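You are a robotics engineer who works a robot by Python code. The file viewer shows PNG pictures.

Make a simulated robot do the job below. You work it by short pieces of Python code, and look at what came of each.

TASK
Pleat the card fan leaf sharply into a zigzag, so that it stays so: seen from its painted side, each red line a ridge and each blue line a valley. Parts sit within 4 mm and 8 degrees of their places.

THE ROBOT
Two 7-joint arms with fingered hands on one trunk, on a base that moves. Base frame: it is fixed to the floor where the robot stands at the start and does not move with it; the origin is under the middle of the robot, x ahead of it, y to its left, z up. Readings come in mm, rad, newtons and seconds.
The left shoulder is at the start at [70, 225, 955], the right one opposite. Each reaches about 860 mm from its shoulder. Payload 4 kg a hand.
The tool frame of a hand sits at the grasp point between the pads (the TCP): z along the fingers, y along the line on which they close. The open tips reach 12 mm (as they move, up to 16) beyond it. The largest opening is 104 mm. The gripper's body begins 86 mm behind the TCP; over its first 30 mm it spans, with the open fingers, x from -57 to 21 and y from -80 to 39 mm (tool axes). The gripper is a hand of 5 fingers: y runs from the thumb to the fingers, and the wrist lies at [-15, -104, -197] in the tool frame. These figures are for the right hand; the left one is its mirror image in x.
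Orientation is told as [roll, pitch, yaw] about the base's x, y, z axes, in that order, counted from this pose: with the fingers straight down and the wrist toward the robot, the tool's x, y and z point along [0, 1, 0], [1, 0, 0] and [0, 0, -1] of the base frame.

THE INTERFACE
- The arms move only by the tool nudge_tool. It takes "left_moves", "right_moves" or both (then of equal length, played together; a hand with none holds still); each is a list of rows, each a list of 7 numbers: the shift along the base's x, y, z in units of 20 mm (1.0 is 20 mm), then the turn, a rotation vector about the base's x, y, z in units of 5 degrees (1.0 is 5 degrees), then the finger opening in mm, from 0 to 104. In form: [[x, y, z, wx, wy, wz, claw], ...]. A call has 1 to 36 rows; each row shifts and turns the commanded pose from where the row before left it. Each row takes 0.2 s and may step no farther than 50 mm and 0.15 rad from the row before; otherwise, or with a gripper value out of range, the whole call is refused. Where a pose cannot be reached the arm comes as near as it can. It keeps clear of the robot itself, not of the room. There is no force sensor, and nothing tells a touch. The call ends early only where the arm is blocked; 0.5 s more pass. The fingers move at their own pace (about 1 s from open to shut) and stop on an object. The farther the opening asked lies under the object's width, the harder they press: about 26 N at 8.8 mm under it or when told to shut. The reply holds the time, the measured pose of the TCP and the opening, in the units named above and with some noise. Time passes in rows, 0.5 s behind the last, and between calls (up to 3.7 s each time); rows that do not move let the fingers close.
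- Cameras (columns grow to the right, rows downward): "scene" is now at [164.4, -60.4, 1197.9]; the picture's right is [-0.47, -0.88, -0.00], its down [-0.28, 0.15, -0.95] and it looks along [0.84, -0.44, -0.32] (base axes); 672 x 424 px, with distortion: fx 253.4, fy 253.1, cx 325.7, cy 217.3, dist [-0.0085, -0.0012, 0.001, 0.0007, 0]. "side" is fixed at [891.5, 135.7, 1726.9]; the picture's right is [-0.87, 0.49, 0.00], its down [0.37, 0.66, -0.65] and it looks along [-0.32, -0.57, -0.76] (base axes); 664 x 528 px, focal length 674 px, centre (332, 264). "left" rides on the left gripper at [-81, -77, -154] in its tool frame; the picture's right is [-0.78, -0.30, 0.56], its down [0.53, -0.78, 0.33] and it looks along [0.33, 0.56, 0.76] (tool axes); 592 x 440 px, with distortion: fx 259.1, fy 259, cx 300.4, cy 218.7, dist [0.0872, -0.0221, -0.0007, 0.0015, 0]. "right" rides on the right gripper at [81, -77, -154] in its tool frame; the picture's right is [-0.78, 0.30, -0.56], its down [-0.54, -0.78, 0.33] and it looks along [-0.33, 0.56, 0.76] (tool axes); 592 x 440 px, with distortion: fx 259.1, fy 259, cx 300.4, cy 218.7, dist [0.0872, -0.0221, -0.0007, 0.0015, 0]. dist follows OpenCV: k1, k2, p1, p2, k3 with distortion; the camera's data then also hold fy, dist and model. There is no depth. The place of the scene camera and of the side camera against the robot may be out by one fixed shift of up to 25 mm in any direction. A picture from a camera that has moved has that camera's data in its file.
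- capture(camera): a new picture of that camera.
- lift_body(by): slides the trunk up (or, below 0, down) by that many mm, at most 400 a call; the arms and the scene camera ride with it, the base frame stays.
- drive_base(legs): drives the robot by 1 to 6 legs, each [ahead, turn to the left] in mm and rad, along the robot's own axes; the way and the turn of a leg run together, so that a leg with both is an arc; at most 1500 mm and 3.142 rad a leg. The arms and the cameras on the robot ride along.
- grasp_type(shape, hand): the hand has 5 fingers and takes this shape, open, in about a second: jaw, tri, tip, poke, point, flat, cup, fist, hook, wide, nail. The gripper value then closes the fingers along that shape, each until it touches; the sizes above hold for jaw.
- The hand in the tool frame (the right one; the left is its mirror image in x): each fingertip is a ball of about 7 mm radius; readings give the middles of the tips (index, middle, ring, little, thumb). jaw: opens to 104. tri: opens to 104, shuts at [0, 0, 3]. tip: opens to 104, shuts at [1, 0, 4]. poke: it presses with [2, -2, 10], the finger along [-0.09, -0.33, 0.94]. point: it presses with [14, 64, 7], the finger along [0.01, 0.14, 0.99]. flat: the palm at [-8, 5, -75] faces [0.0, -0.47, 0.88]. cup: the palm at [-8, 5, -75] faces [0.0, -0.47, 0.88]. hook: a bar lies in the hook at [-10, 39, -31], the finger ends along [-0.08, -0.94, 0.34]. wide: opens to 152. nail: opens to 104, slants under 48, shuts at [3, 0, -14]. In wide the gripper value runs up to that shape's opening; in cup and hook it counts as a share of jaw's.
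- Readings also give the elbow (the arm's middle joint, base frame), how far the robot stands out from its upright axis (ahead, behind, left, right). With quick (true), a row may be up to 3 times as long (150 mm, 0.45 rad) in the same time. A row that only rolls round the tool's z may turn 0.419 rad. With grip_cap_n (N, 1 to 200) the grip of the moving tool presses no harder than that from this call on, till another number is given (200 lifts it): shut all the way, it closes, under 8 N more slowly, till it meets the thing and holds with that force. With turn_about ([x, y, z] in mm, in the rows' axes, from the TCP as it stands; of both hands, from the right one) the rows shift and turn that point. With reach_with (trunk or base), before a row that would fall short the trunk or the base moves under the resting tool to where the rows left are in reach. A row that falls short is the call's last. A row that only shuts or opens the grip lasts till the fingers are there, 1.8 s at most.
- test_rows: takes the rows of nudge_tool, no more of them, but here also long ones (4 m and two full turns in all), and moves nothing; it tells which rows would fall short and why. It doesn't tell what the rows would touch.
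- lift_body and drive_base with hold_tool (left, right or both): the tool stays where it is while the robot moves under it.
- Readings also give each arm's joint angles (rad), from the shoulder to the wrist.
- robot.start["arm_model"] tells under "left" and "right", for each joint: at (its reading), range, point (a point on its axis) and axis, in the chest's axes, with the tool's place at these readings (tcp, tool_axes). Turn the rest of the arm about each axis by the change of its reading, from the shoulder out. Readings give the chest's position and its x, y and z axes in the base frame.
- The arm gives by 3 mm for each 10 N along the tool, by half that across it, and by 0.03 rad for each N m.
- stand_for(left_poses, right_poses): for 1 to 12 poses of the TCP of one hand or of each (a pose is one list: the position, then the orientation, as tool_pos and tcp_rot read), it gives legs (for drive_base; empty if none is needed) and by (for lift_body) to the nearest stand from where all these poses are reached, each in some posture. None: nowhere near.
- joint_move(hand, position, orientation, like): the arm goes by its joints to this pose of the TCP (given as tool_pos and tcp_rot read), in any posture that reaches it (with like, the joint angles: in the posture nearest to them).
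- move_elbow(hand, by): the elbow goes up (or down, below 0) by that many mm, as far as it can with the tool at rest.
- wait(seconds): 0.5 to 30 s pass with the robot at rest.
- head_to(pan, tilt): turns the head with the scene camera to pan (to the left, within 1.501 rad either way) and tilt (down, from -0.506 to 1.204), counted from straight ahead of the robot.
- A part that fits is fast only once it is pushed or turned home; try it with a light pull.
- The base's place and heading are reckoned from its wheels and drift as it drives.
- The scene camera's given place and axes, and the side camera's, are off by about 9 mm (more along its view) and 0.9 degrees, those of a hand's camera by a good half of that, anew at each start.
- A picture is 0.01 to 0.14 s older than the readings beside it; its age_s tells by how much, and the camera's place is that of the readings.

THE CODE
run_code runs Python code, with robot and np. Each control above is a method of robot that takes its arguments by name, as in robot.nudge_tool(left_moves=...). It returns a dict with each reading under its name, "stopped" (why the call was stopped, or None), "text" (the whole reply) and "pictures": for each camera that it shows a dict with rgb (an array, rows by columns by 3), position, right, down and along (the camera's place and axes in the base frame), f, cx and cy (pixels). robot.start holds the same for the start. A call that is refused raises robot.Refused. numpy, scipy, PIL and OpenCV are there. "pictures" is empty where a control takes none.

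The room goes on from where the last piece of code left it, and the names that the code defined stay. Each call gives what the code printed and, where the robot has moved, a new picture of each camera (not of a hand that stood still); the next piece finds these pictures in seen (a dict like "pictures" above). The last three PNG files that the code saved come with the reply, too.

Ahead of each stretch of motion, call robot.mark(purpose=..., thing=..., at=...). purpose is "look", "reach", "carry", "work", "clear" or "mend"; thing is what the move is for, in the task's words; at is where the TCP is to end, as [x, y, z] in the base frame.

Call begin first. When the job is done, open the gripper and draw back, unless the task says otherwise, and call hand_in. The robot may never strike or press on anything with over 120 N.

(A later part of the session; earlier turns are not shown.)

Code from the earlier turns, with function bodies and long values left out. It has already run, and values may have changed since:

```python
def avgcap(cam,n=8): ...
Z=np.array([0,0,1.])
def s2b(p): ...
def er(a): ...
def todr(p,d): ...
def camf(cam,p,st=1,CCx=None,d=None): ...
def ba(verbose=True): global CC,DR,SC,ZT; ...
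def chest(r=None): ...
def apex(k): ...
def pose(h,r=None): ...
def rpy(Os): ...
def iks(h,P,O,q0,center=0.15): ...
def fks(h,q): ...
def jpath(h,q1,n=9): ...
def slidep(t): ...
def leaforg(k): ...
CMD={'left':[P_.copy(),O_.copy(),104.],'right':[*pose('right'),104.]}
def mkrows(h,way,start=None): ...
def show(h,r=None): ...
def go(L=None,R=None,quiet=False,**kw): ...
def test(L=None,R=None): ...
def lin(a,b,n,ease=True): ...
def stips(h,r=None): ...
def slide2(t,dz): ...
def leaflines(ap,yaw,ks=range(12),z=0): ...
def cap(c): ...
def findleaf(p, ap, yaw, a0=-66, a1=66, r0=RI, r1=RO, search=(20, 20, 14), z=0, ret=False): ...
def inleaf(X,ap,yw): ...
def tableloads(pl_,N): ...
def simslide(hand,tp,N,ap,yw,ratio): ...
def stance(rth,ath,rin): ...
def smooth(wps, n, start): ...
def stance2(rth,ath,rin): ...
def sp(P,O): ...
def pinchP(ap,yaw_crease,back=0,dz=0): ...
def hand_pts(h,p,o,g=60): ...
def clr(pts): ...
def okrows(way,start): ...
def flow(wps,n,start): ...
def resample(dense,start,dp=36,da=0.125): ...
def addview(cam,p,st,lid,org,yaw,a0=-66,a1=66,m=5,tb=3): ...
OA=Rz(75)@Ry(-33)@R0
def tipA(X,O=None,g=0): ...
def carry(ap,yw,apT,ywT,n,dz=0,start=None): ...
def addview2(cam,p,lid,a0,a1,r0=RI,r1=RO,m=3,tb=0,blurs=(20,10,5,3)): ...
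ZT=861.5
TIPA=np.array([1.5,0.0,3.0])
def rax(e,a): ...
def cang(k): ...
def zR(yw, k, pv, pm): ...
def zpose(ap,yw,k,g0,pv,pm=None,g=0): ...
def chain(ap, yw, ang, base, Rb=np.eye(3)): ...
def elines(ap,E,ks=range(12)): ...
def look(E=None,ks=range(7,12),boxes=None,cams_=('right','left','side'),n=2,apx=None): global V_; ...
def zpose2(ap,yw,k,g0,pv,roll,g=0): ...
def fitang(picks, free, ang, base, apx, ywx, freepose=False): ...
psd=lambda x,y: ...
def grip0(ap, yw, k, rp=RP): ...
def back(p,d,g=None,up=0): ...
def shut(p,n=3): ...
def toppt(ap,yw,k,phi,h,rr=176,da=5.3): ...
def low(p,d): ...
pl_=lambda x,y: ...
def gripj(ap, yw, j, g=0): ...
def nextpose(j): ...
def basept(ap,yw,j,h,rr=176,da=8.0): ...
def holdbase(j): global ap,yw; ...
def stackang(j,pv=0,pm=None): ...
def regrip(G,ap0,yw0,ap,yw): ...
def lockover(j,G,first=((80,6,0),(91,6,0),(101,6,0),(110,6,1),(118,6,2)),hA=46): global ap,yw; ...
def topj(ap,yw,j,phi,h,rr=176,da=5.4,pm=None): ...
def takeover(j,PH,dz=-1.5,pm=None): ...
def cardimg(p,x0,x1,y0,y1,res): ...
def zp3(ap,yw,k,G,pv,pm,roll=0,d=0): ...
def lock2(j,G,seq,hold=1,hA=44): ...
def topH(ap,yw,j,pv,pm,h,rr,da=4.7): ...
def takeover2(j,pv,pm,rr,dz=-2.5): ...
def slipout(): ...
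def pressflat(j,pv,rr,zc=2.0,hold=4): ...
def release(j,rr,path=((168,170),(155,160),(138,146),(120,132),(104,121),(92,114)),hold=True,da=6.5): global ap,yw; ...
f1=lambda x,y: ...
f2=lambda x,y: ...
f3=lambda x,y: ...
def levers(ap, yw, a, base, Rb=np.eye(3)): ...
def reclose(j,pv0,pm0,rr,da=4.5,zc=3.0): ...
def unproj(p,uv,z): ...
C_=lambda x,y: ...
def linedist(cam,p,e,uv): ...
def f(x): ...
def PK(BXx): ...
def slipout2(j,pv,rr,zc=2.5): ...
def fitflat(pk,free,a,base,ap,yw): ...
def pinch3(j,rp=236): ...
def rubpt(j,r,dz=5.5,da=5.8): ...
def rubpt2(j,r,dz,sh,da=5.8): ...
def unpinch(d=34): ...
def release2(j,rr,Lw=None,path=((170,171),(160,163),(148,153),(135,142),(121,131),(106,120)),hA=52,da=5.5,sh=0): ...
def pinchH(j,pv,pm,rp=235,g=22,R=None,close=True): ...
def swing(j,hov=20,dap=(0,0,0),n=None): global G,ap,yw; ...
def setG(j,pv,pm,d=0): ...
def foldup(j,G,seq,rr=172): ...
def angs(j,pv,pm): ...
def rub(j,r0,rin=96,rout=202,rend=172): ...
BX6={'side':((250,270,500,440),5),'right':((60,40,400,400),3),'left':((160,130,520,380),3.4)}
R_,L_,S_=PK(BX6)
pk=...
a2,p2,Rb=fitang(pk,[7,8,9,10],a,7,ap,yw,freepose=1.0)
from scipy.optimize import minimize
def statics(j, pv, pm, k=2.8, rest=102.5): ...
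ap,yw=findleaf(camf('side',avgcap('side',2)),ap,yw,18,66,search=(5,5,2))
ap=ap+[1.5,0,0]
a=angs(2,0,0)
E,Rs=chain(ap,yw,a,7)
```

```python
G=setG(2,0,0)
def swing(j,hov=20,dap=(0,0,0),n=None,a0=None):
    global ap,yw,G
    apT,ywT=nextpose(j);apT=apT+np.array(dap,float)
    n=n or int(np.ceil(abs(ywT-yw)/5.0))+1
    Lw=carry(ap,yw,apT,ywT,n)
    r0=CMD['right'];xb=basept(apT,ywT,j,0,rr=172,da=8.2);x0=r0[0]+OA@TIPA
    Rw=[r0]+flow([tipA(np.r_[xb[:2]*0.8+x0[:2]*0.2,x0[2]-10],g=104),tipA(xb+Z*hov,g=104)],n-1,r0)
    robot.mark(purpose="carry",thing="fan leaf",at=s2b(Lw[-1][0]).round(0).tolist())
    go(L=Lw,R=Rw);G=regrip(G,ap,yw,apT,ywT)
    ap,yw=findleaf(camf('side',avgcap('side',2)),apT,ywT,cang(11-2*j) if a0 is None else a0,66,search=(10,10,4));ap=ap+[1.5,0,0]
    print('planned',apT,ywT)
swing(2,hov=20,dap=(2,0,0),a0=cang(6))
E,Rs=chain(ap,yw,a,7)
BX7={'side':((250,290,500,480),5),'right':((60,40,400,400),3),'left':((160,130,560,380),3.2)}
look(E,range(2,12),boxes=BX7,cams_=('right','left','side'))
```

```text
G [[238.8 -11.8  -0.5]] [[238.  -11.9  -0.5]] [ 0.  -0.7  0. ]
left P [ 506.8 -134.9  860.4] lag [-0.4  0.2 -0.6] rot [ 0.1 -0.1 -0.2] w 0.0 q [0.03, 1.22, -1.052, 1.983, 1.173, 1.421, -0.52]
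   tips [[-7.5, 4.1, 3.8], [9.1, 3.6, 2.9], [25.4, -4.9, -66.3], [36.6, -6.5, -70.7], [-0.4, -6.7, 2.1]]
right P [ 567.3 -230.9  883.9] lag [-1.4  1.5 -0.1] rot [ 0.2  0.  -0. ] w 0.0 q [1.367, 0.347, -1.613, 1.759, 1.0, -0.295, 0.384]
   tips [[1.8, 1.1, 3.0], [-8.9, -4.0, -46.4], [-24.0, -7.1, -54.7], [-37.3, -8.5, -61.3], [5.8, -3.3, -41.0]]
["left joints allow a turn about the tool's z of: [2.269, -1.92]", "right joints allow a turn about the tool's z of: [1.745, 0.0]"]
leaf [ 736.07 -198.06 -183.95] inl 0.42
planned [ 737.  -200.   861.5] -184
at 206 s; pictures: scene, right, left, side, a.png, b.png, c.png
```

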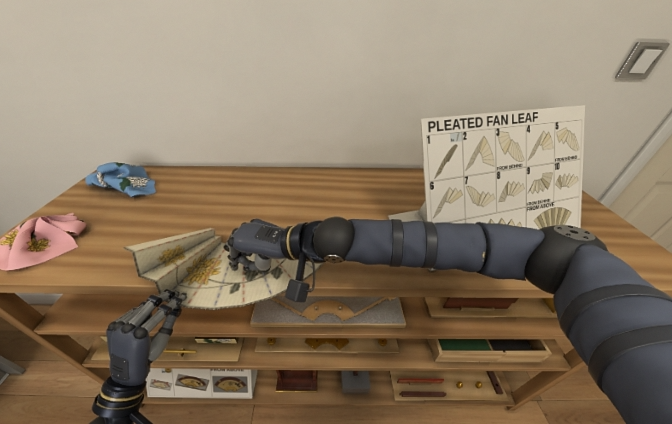

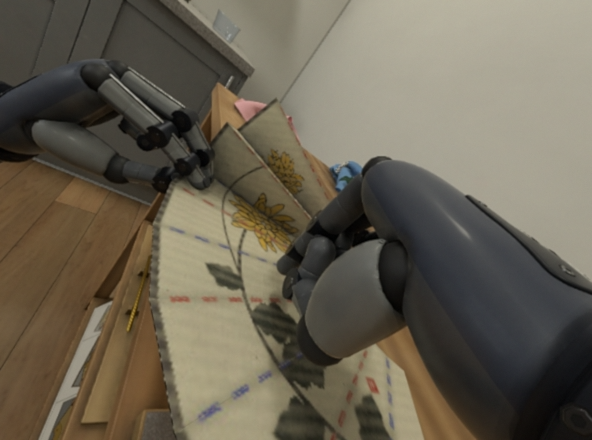

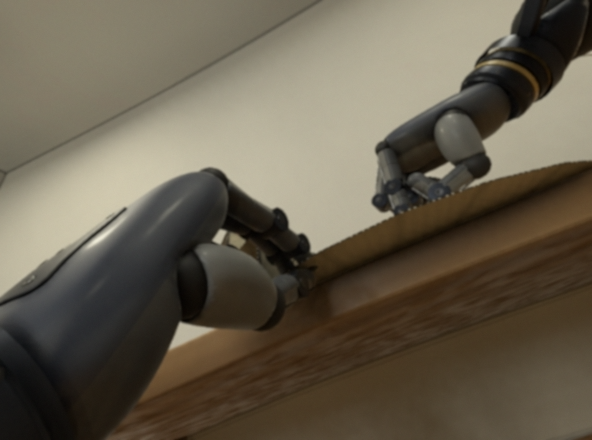

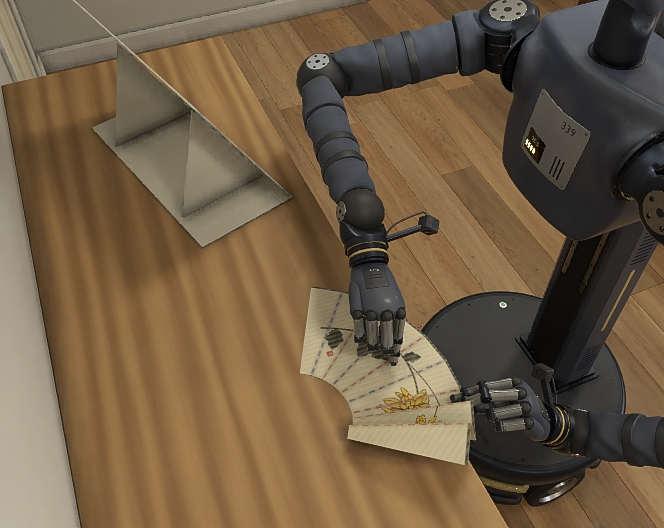

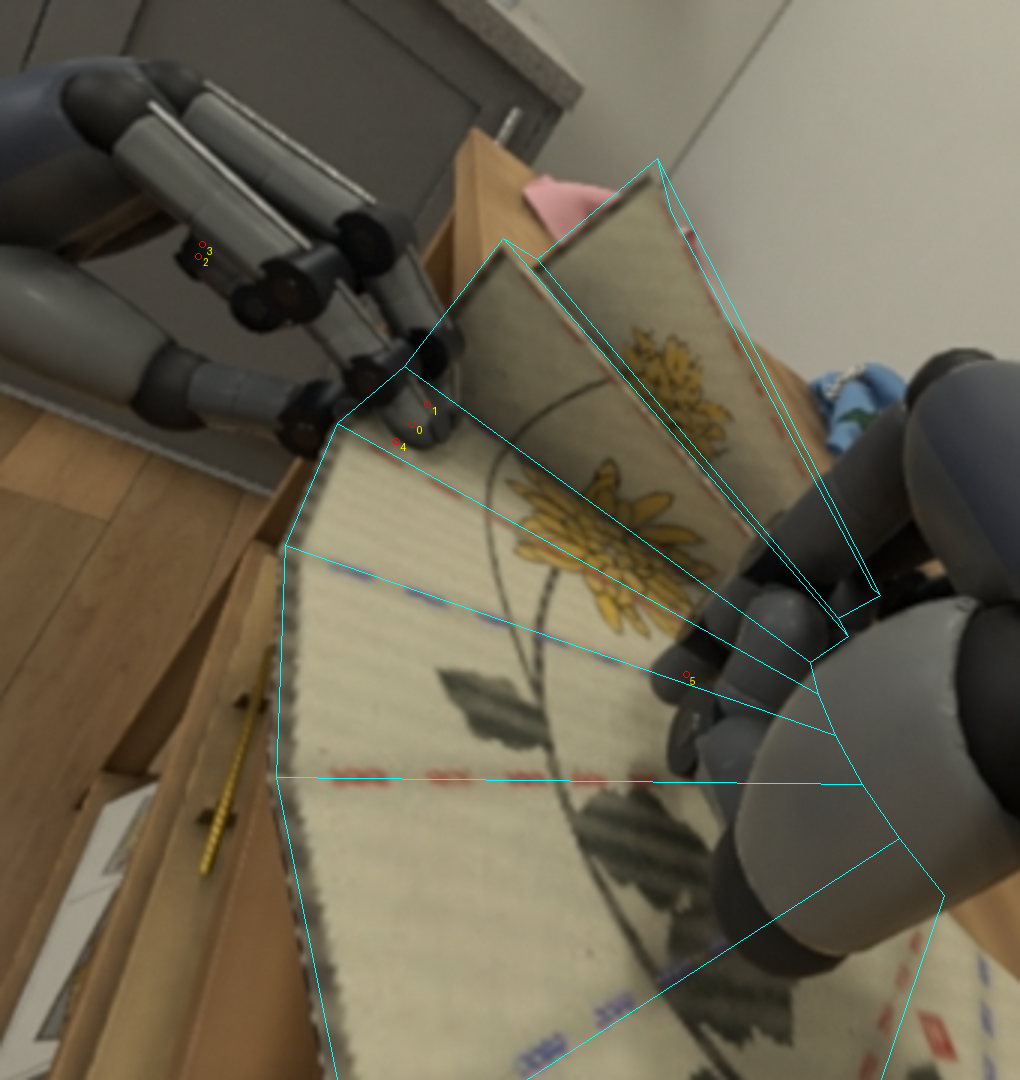

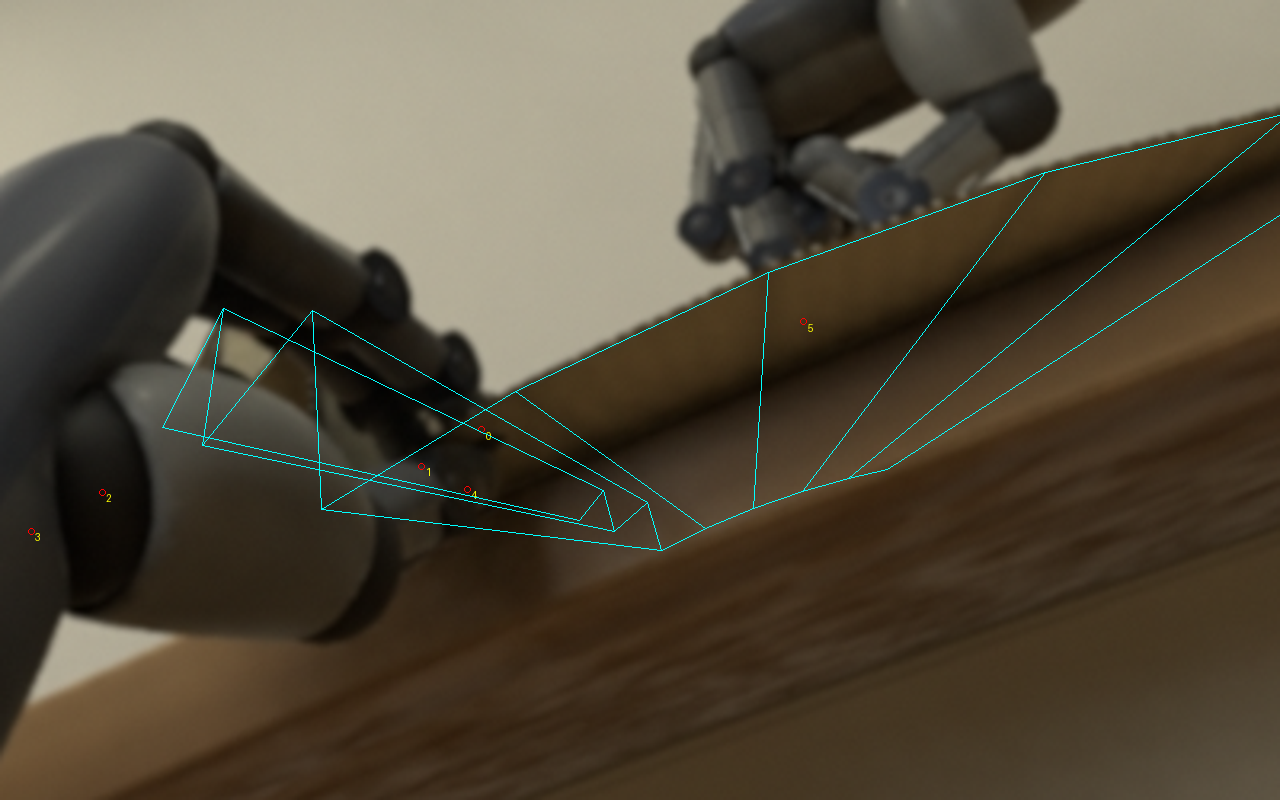

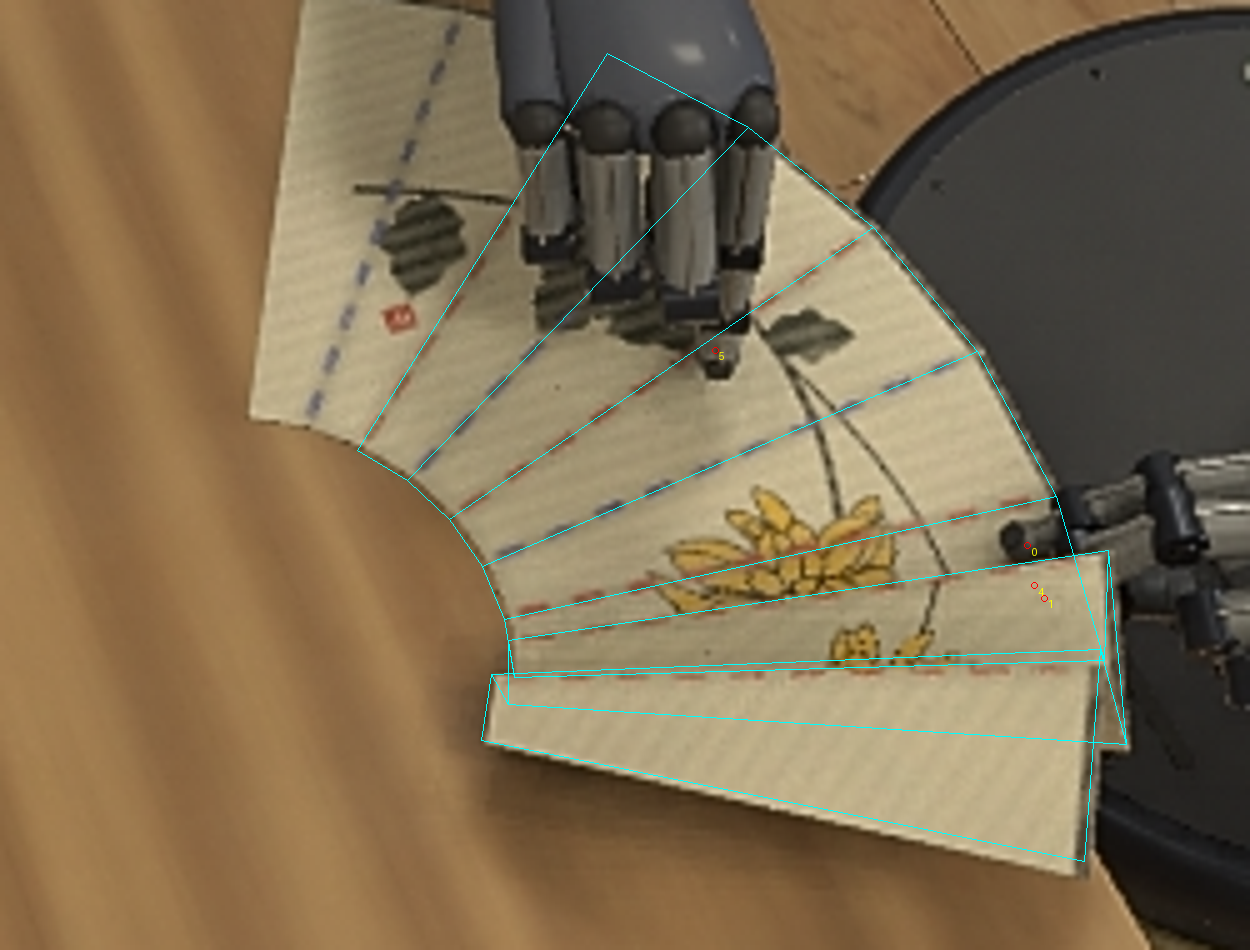

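```python
G=setG(2,0,0)
SEQ0=((6,6,0,0),(14,14,1,0),(24,24,2,0.5),(35,35,3,1),(47,47,4,1.5),(59,59,4,2),(70,70,4,2),(81,81,4,2.5),(91,91,4,2.5),(101,101,3.5,3),(109,109,3,3))
foldup(2,G,SEQ0)
ap,yw=findleaf(camf('side',avgcap('side',2)),ap,yw,42,66,search=(5,5,2));ap=ap+[1.5,0,0]
a=angs(2,110,110);a[7]=97;a[8]=-108;E,Rs=chain(ap,yw,a,5)
look(E,range(2,12),boxes=BX7,cams_=('right','left','side'))
```

```text
G [[238.8 -11.3  -0.5]] [[238.  -11.9  -0.5]] [ 0.  -0.8  0. ]
left P [ 502.9 -199.3  906.6] lag [-0.4  1.2  1.7] rot [-0.3 -0.1  0.2] w 0.0 q [0.042, 1.028, -1.061, 2.381, 1.55, 1.354, -1.237]
   tips [[-7.5, 4.1, 3.8], [9.1, 3.6, 2.9], [25.4, -4.9, -66.3], [36.6, -6.5, -70.7], [-0.4, -6.7, 2.1]]
right P [ 567.9 -229.1  867.5] lag [-1.5  1.5  2. ] rot [ 0.3 -0.3 -0. ] w 0.0 q [1.333, 0.339, -1.62, 1.737, 0.977, -0.274, 0.372]
   tips [[1.8, 1.1, 3.0], [-8.9, -4.0, -46.4], [-24.0, -7.1, -54.7], [-37.3, -8.5, -61.3], [5.8, -3.3, -41.0]]
["left joints allow a turn about the tool's z of: [1.222, -1.571]", "right joints allow a turn about the tool's z of: [1.745, 0.0]"]
leaf [ 730.22 -193.01 -180.35] inl 0.48
at 209 s; pictures: scene, right, left, side, a.png, b.png, c.png
```

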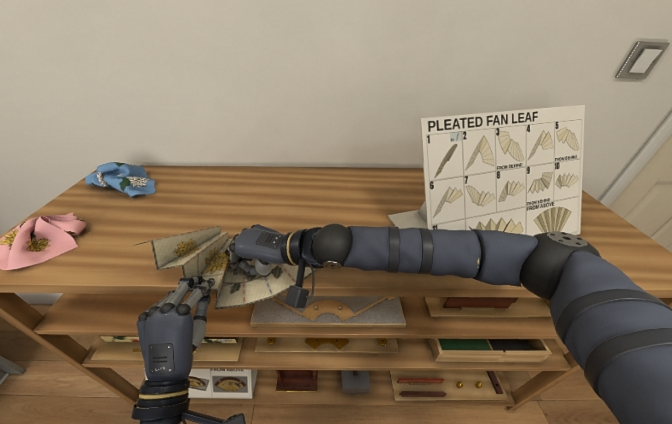

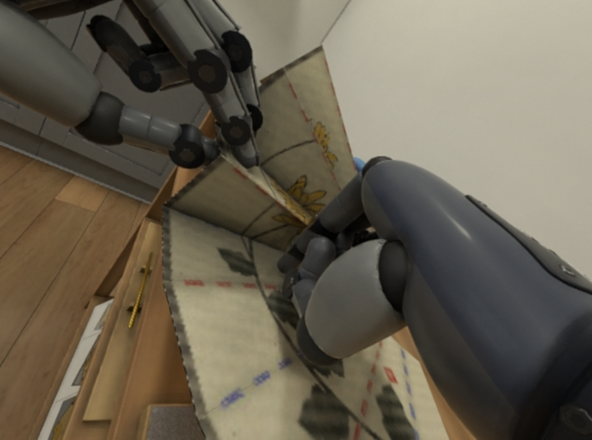

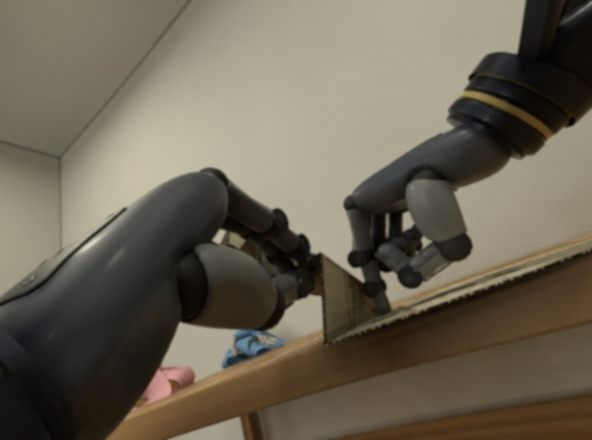

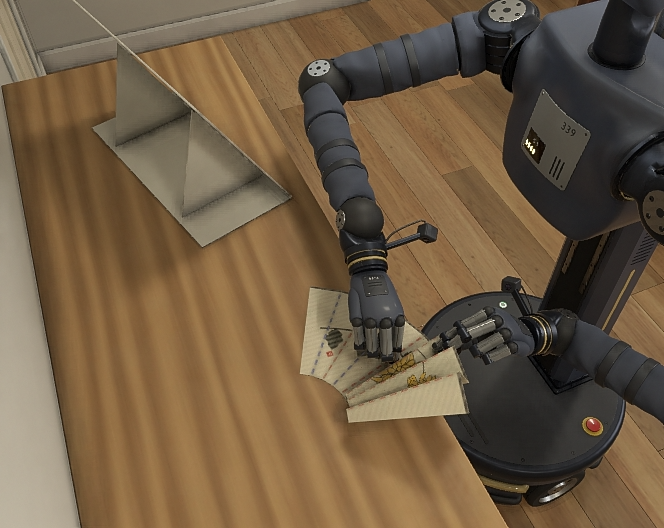

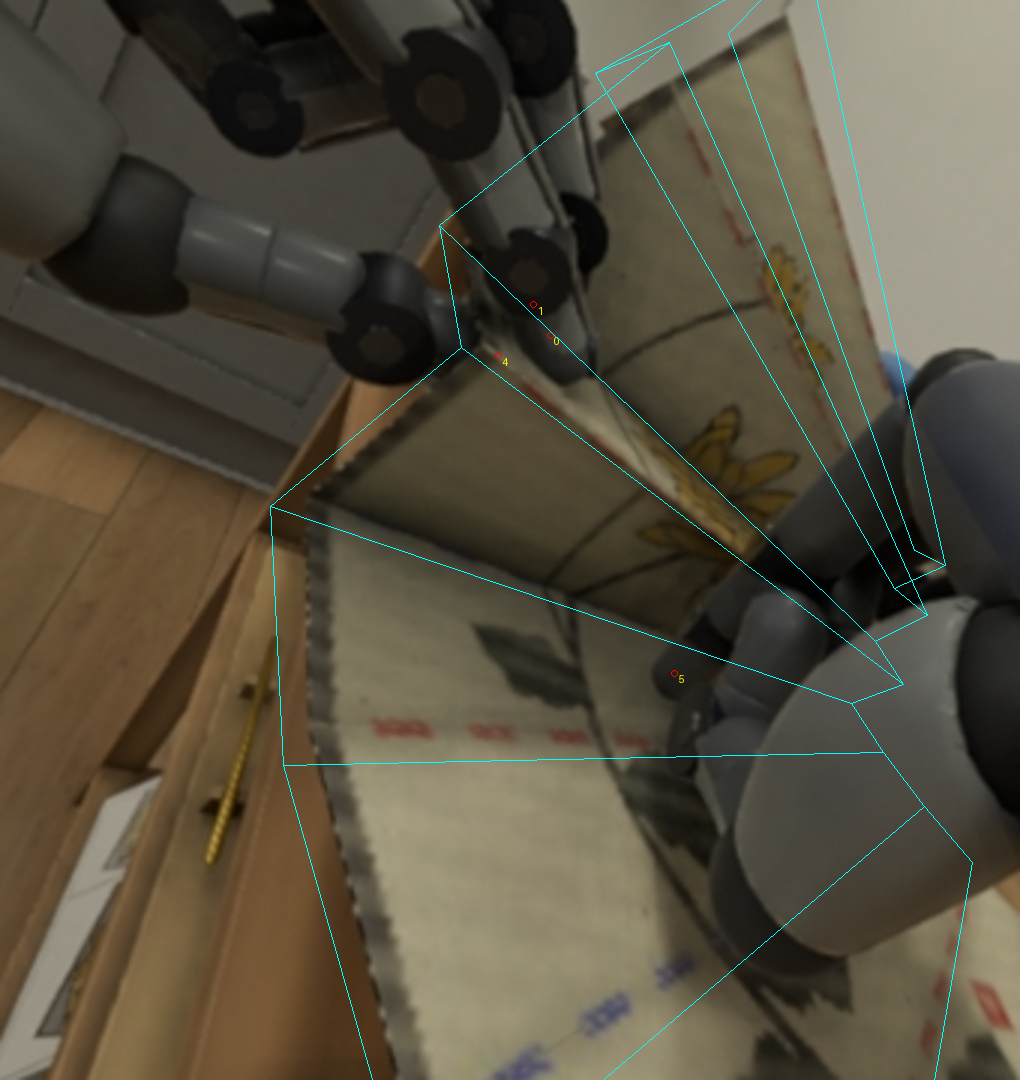

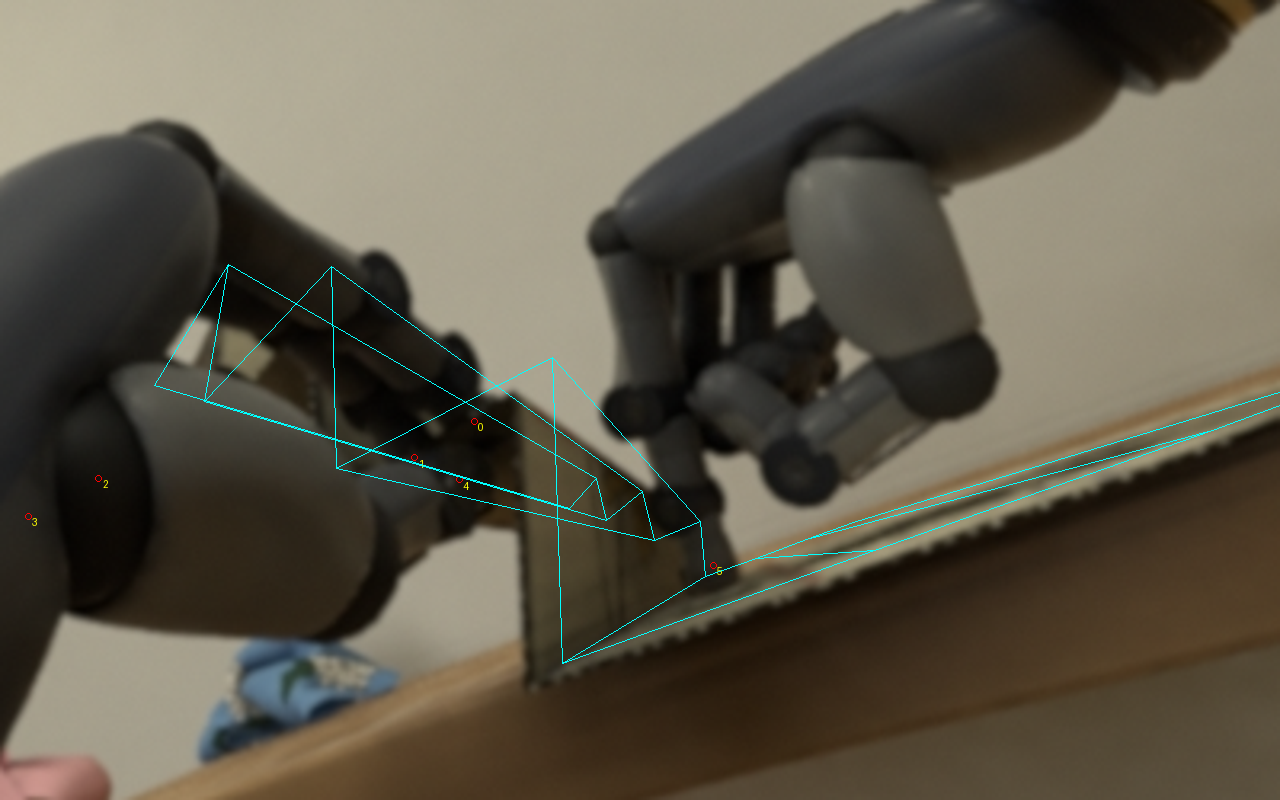

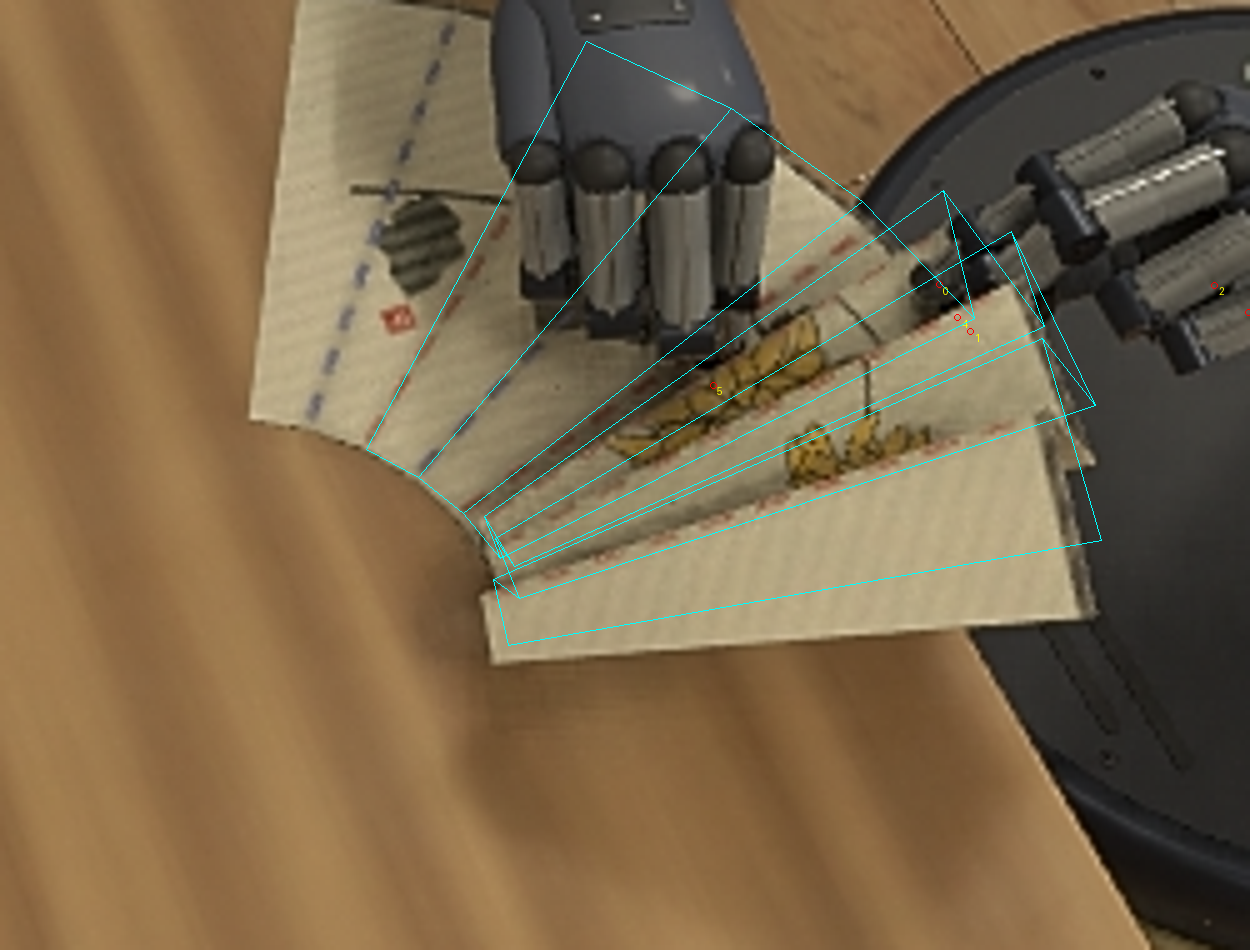

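```python
R_,L_,S_=PK(BX7)
pk=[(V_['right'],5,250,R_(305,497)),(V_['right'],4,250,R_(311,727)),(V_['right'],6,250,R_(475,352)),(V_['right'],8,250,R_(675,78)),(V_['right'],10,250,R_(786,15)),
(V_['side'],0,85,S_(249,418)),(V_['side'],0,250,(309.8,287)),(V_['side'],8,250,S_(1020,280)),(V_['side'],9,250,S_(1096,465)),(V_['side'],11,250,S_(1100,617)),(V_['side'],11,85,S_(491,664)),
(V_['left'],5,250,L_(526,689)),(V_['left'],6,250,L_(517,393))]
a2,ap,yw=fitflat(pk,[5,6,7,8],a,5,np.array([737.5,-198,ZT]),-184);print(ap,yw)
G=setG(2,a2[5],-a2[6],2.5)
```

```text
angles [ 110.1 -111.1   94.4 -110.9    0.8    0.4   -0.2    0.    -0.6    0.2] res [ 0.7 -0.  -1.6 -1.5  0.5 -1.2 -0.7 -0.8 -0.6 -1.4 -1.8  1.1 -1.2 -0.2
 -1.6 -0.  -2.1 -0.3 -2.5  0.7 -1.3  0.5  0.8  0.4  1.6  0. ]
[ 738.31589184 -197.61682038  861.5       ] -183.82214516776585
G [[239.5 -11.6  -0.4]] [[238.  -11.9  -0.5]] [ 0.2 -1.1 -2. ]
at 209 s; pictures: none, as the robot has not moved
```

```python
lock2(2,G,((115,115,0,3),(121,120,0,3),(128,126,0,2.3),(134,131,0,1.4),(140,136,0,0.5)))
a=a2.copy();a[5]=136;a[6]=-132;E,Rs=chain(ap,yw,a,5)
look(E,range(0,12),boxes=BX7,cams_=('right','left','side'))
```

```text
left P [ 501.  -220.8  895.3] lag [-1.4  0.8  1. ] rot [-0.1  0.1 -0.2] w 0.0 q [0.047, 0.899, -1.094, 2.309, 1.452, 1.358, -1.388]
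   tips [[-8.8, 4.0, 2.9], [10.6, 3.8, 3.4], [25.4, -4.9, -66.3], [36.6, -6.5, -70.7], [-0.4, -6.7, 2.1]]
right P [ 571.4 -244.5  910.9] lag [-0.2  1.9  1.4] rot [ 0.1 -0.  -0.1] w 0.0 q [1.457, 0.389, -1.637, 1.794, 1.105, -0.283, 0.361]
   tips [[3.0, 0.2, 2.5], [-8.9, -4.0, -46.4], [-24.0, -7.1, -54.7], [-37.3, -8.5, -61.3], [5.8, -3.3, -41.0]]
["left joints allow a turn about the tool's z of: [1.047, -2.269]", "right joints allow a turn about the tool's z of: [2.793, 0.0]"]
at 211 s; pictures: scene, right, left, side, a.png, b.png, c.png
```

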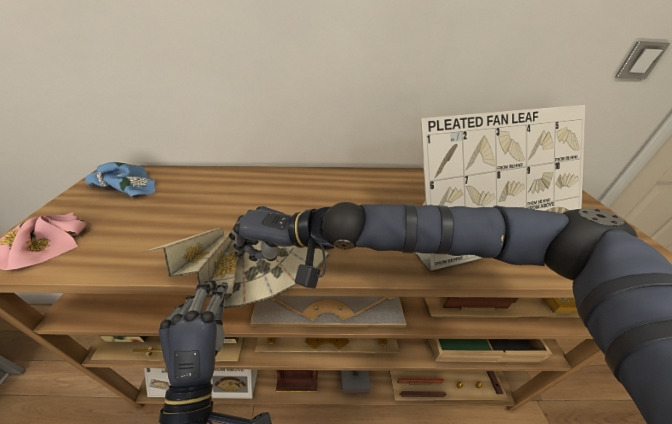

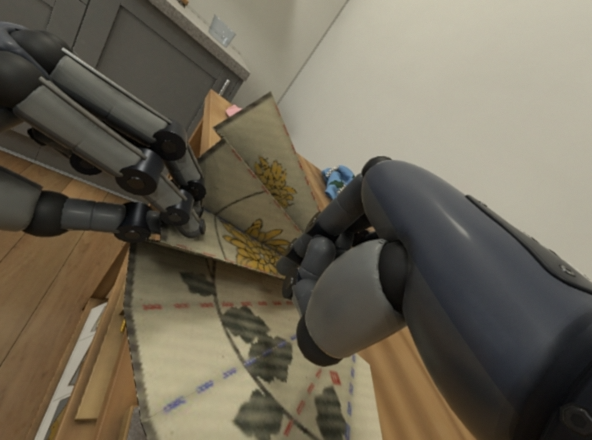

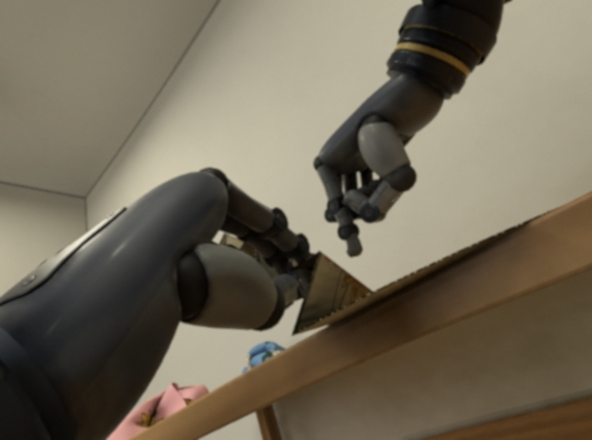

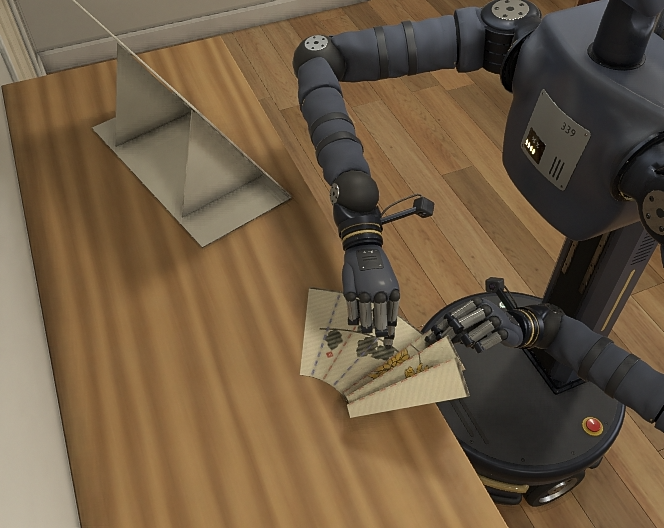

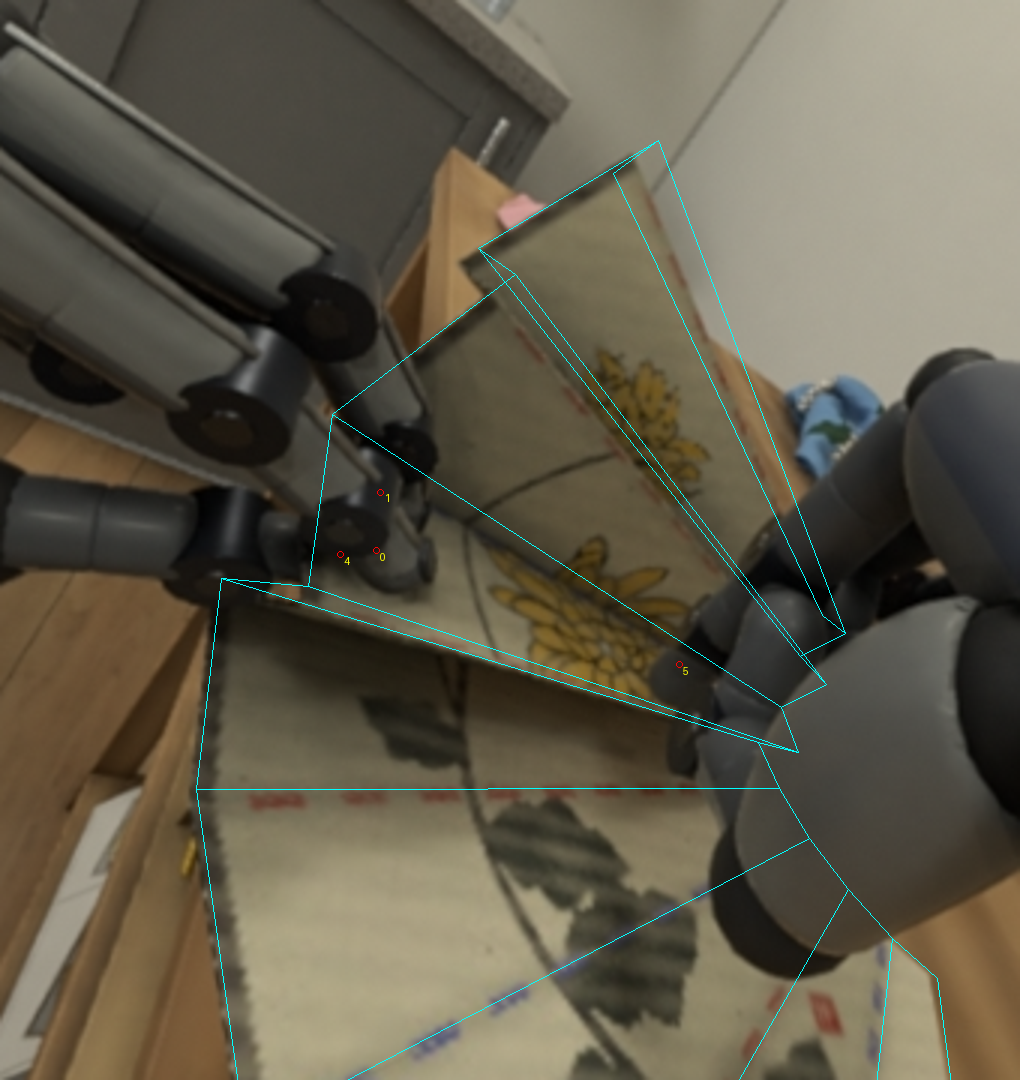

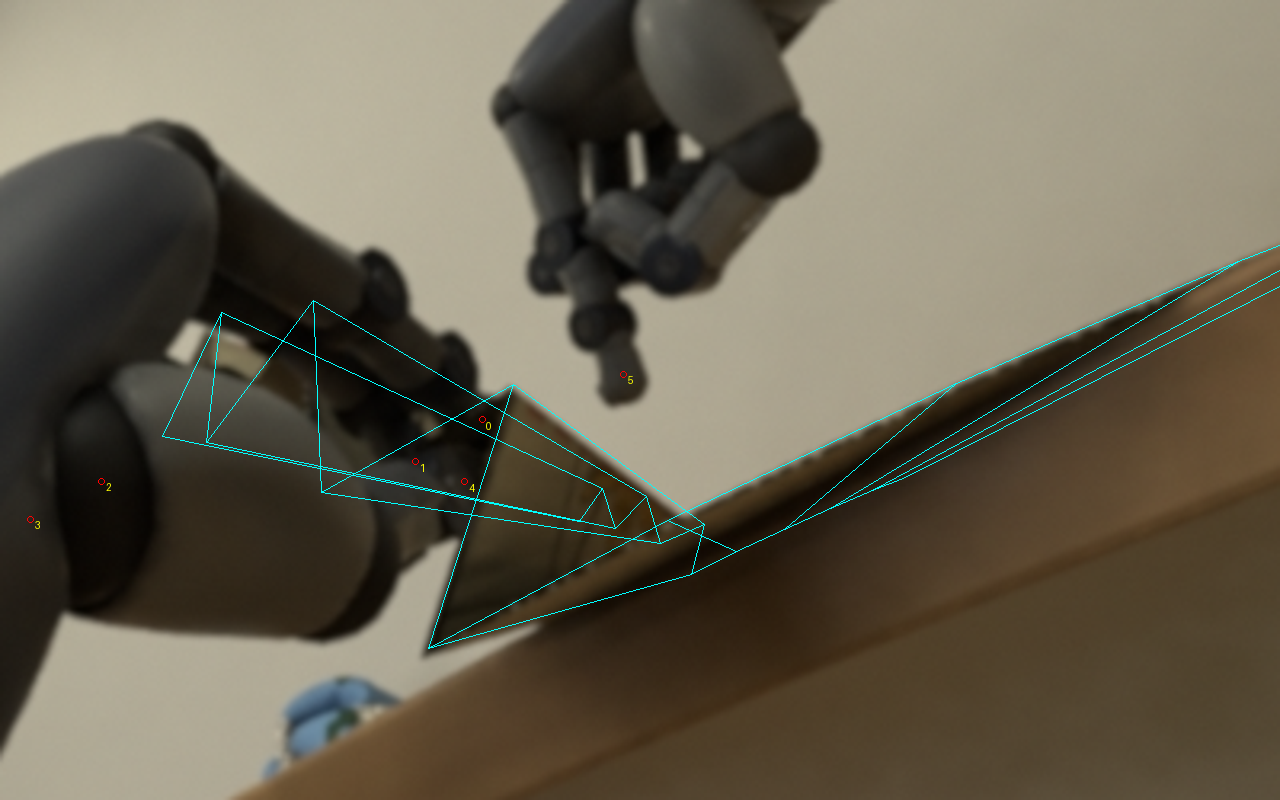

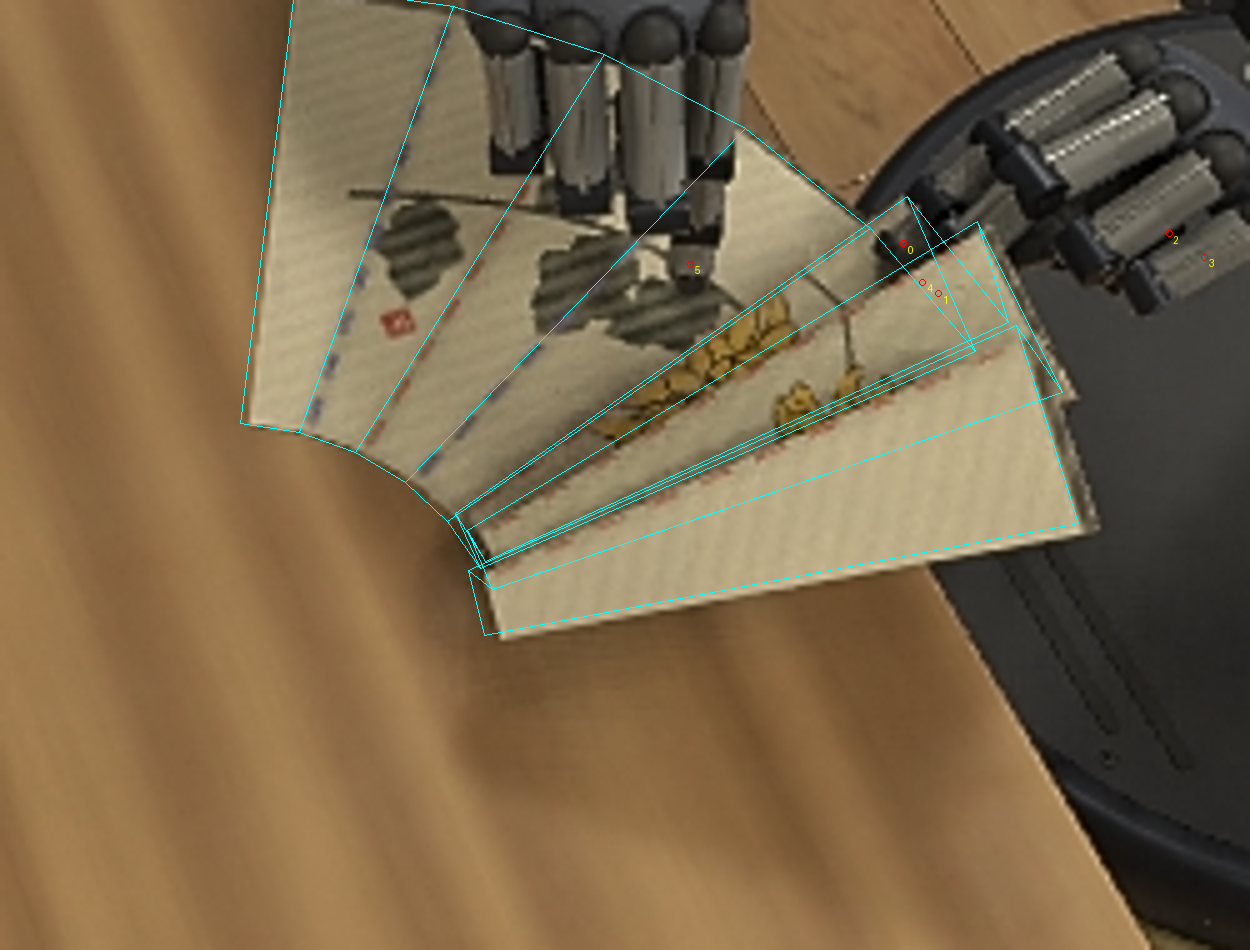

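```python
ap=ap+[-1.5,1,0];yw+=0.5
takeover2(2,137,134,172)
slipout2(2,140,172)
a=a2.copy();a[5]=172;a[6]=-172;a[7]=96;a[8]=-109;E,Rs=chain(ap,yw,a,5)
look(E,range(0,12),boxes=BX7,cams_=('right','left','side'))
```

```text
top [[170.1  10.1  26.2]]
right P [ 566.8 -217.3  893.1] lag [-2.   1.4  2.9] rot [ 0.3 -0.  -0.1] w 0.0 q [1.374, 0.311, -1.593, 1.738, 0.997, -0.318, 0.398]
   tips [[3.0, 0.2, 2.5], [-8.9, -4.0, -46.4], [-24.0, -7.1, -54.7], [-37.3, -8.5, -61.3], [5.8, -3.3, -41.0]]
["right joints allow a turn about the tool's z of: [1.745, 0.0]"]
left P [ 465.7 -238.6  864.7] lag [-0.3 -0.2  1.2] rot [ 0.1  0.2 -0.1] w 19.4 q [-0.01, 0.745, -1.173, 2.114, 1.168, 1.525, -1.337]
   tips [[-9.1, 17.9, 3.7], [9.8, 18.3, 4.1], [24.4, -7.6, -55.4], [36.0, -8.1, -61.9], [-0.2, -18.8, 2.9]]
right P [ 566.3 -225.1  872.3] lag [-2.3  1.8  5.8] rot [ 0.6 -0.3 -0.1] w 0.0 q [1.33, 0.332, -1.609, 1.737, 0.969, -0.283, 0.377]
   tips [[2.1, 3.4, 3.6], [-8.9, -4.0, -46.4], [-24.0, -7.1, -54.7], [-37.3, -8.5, -61.3], [5.8, -3.3, -41.0]]
["left joints allow a turn about the tool's z of: [1.396, -2.094]", "right joints allow a turn about the tool's z of: [1.745, 0.0]"]
[172.8  11.1   9.7]
at 216 s; pictures: scene, right, left, side, a.png, b.png, c.png
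```

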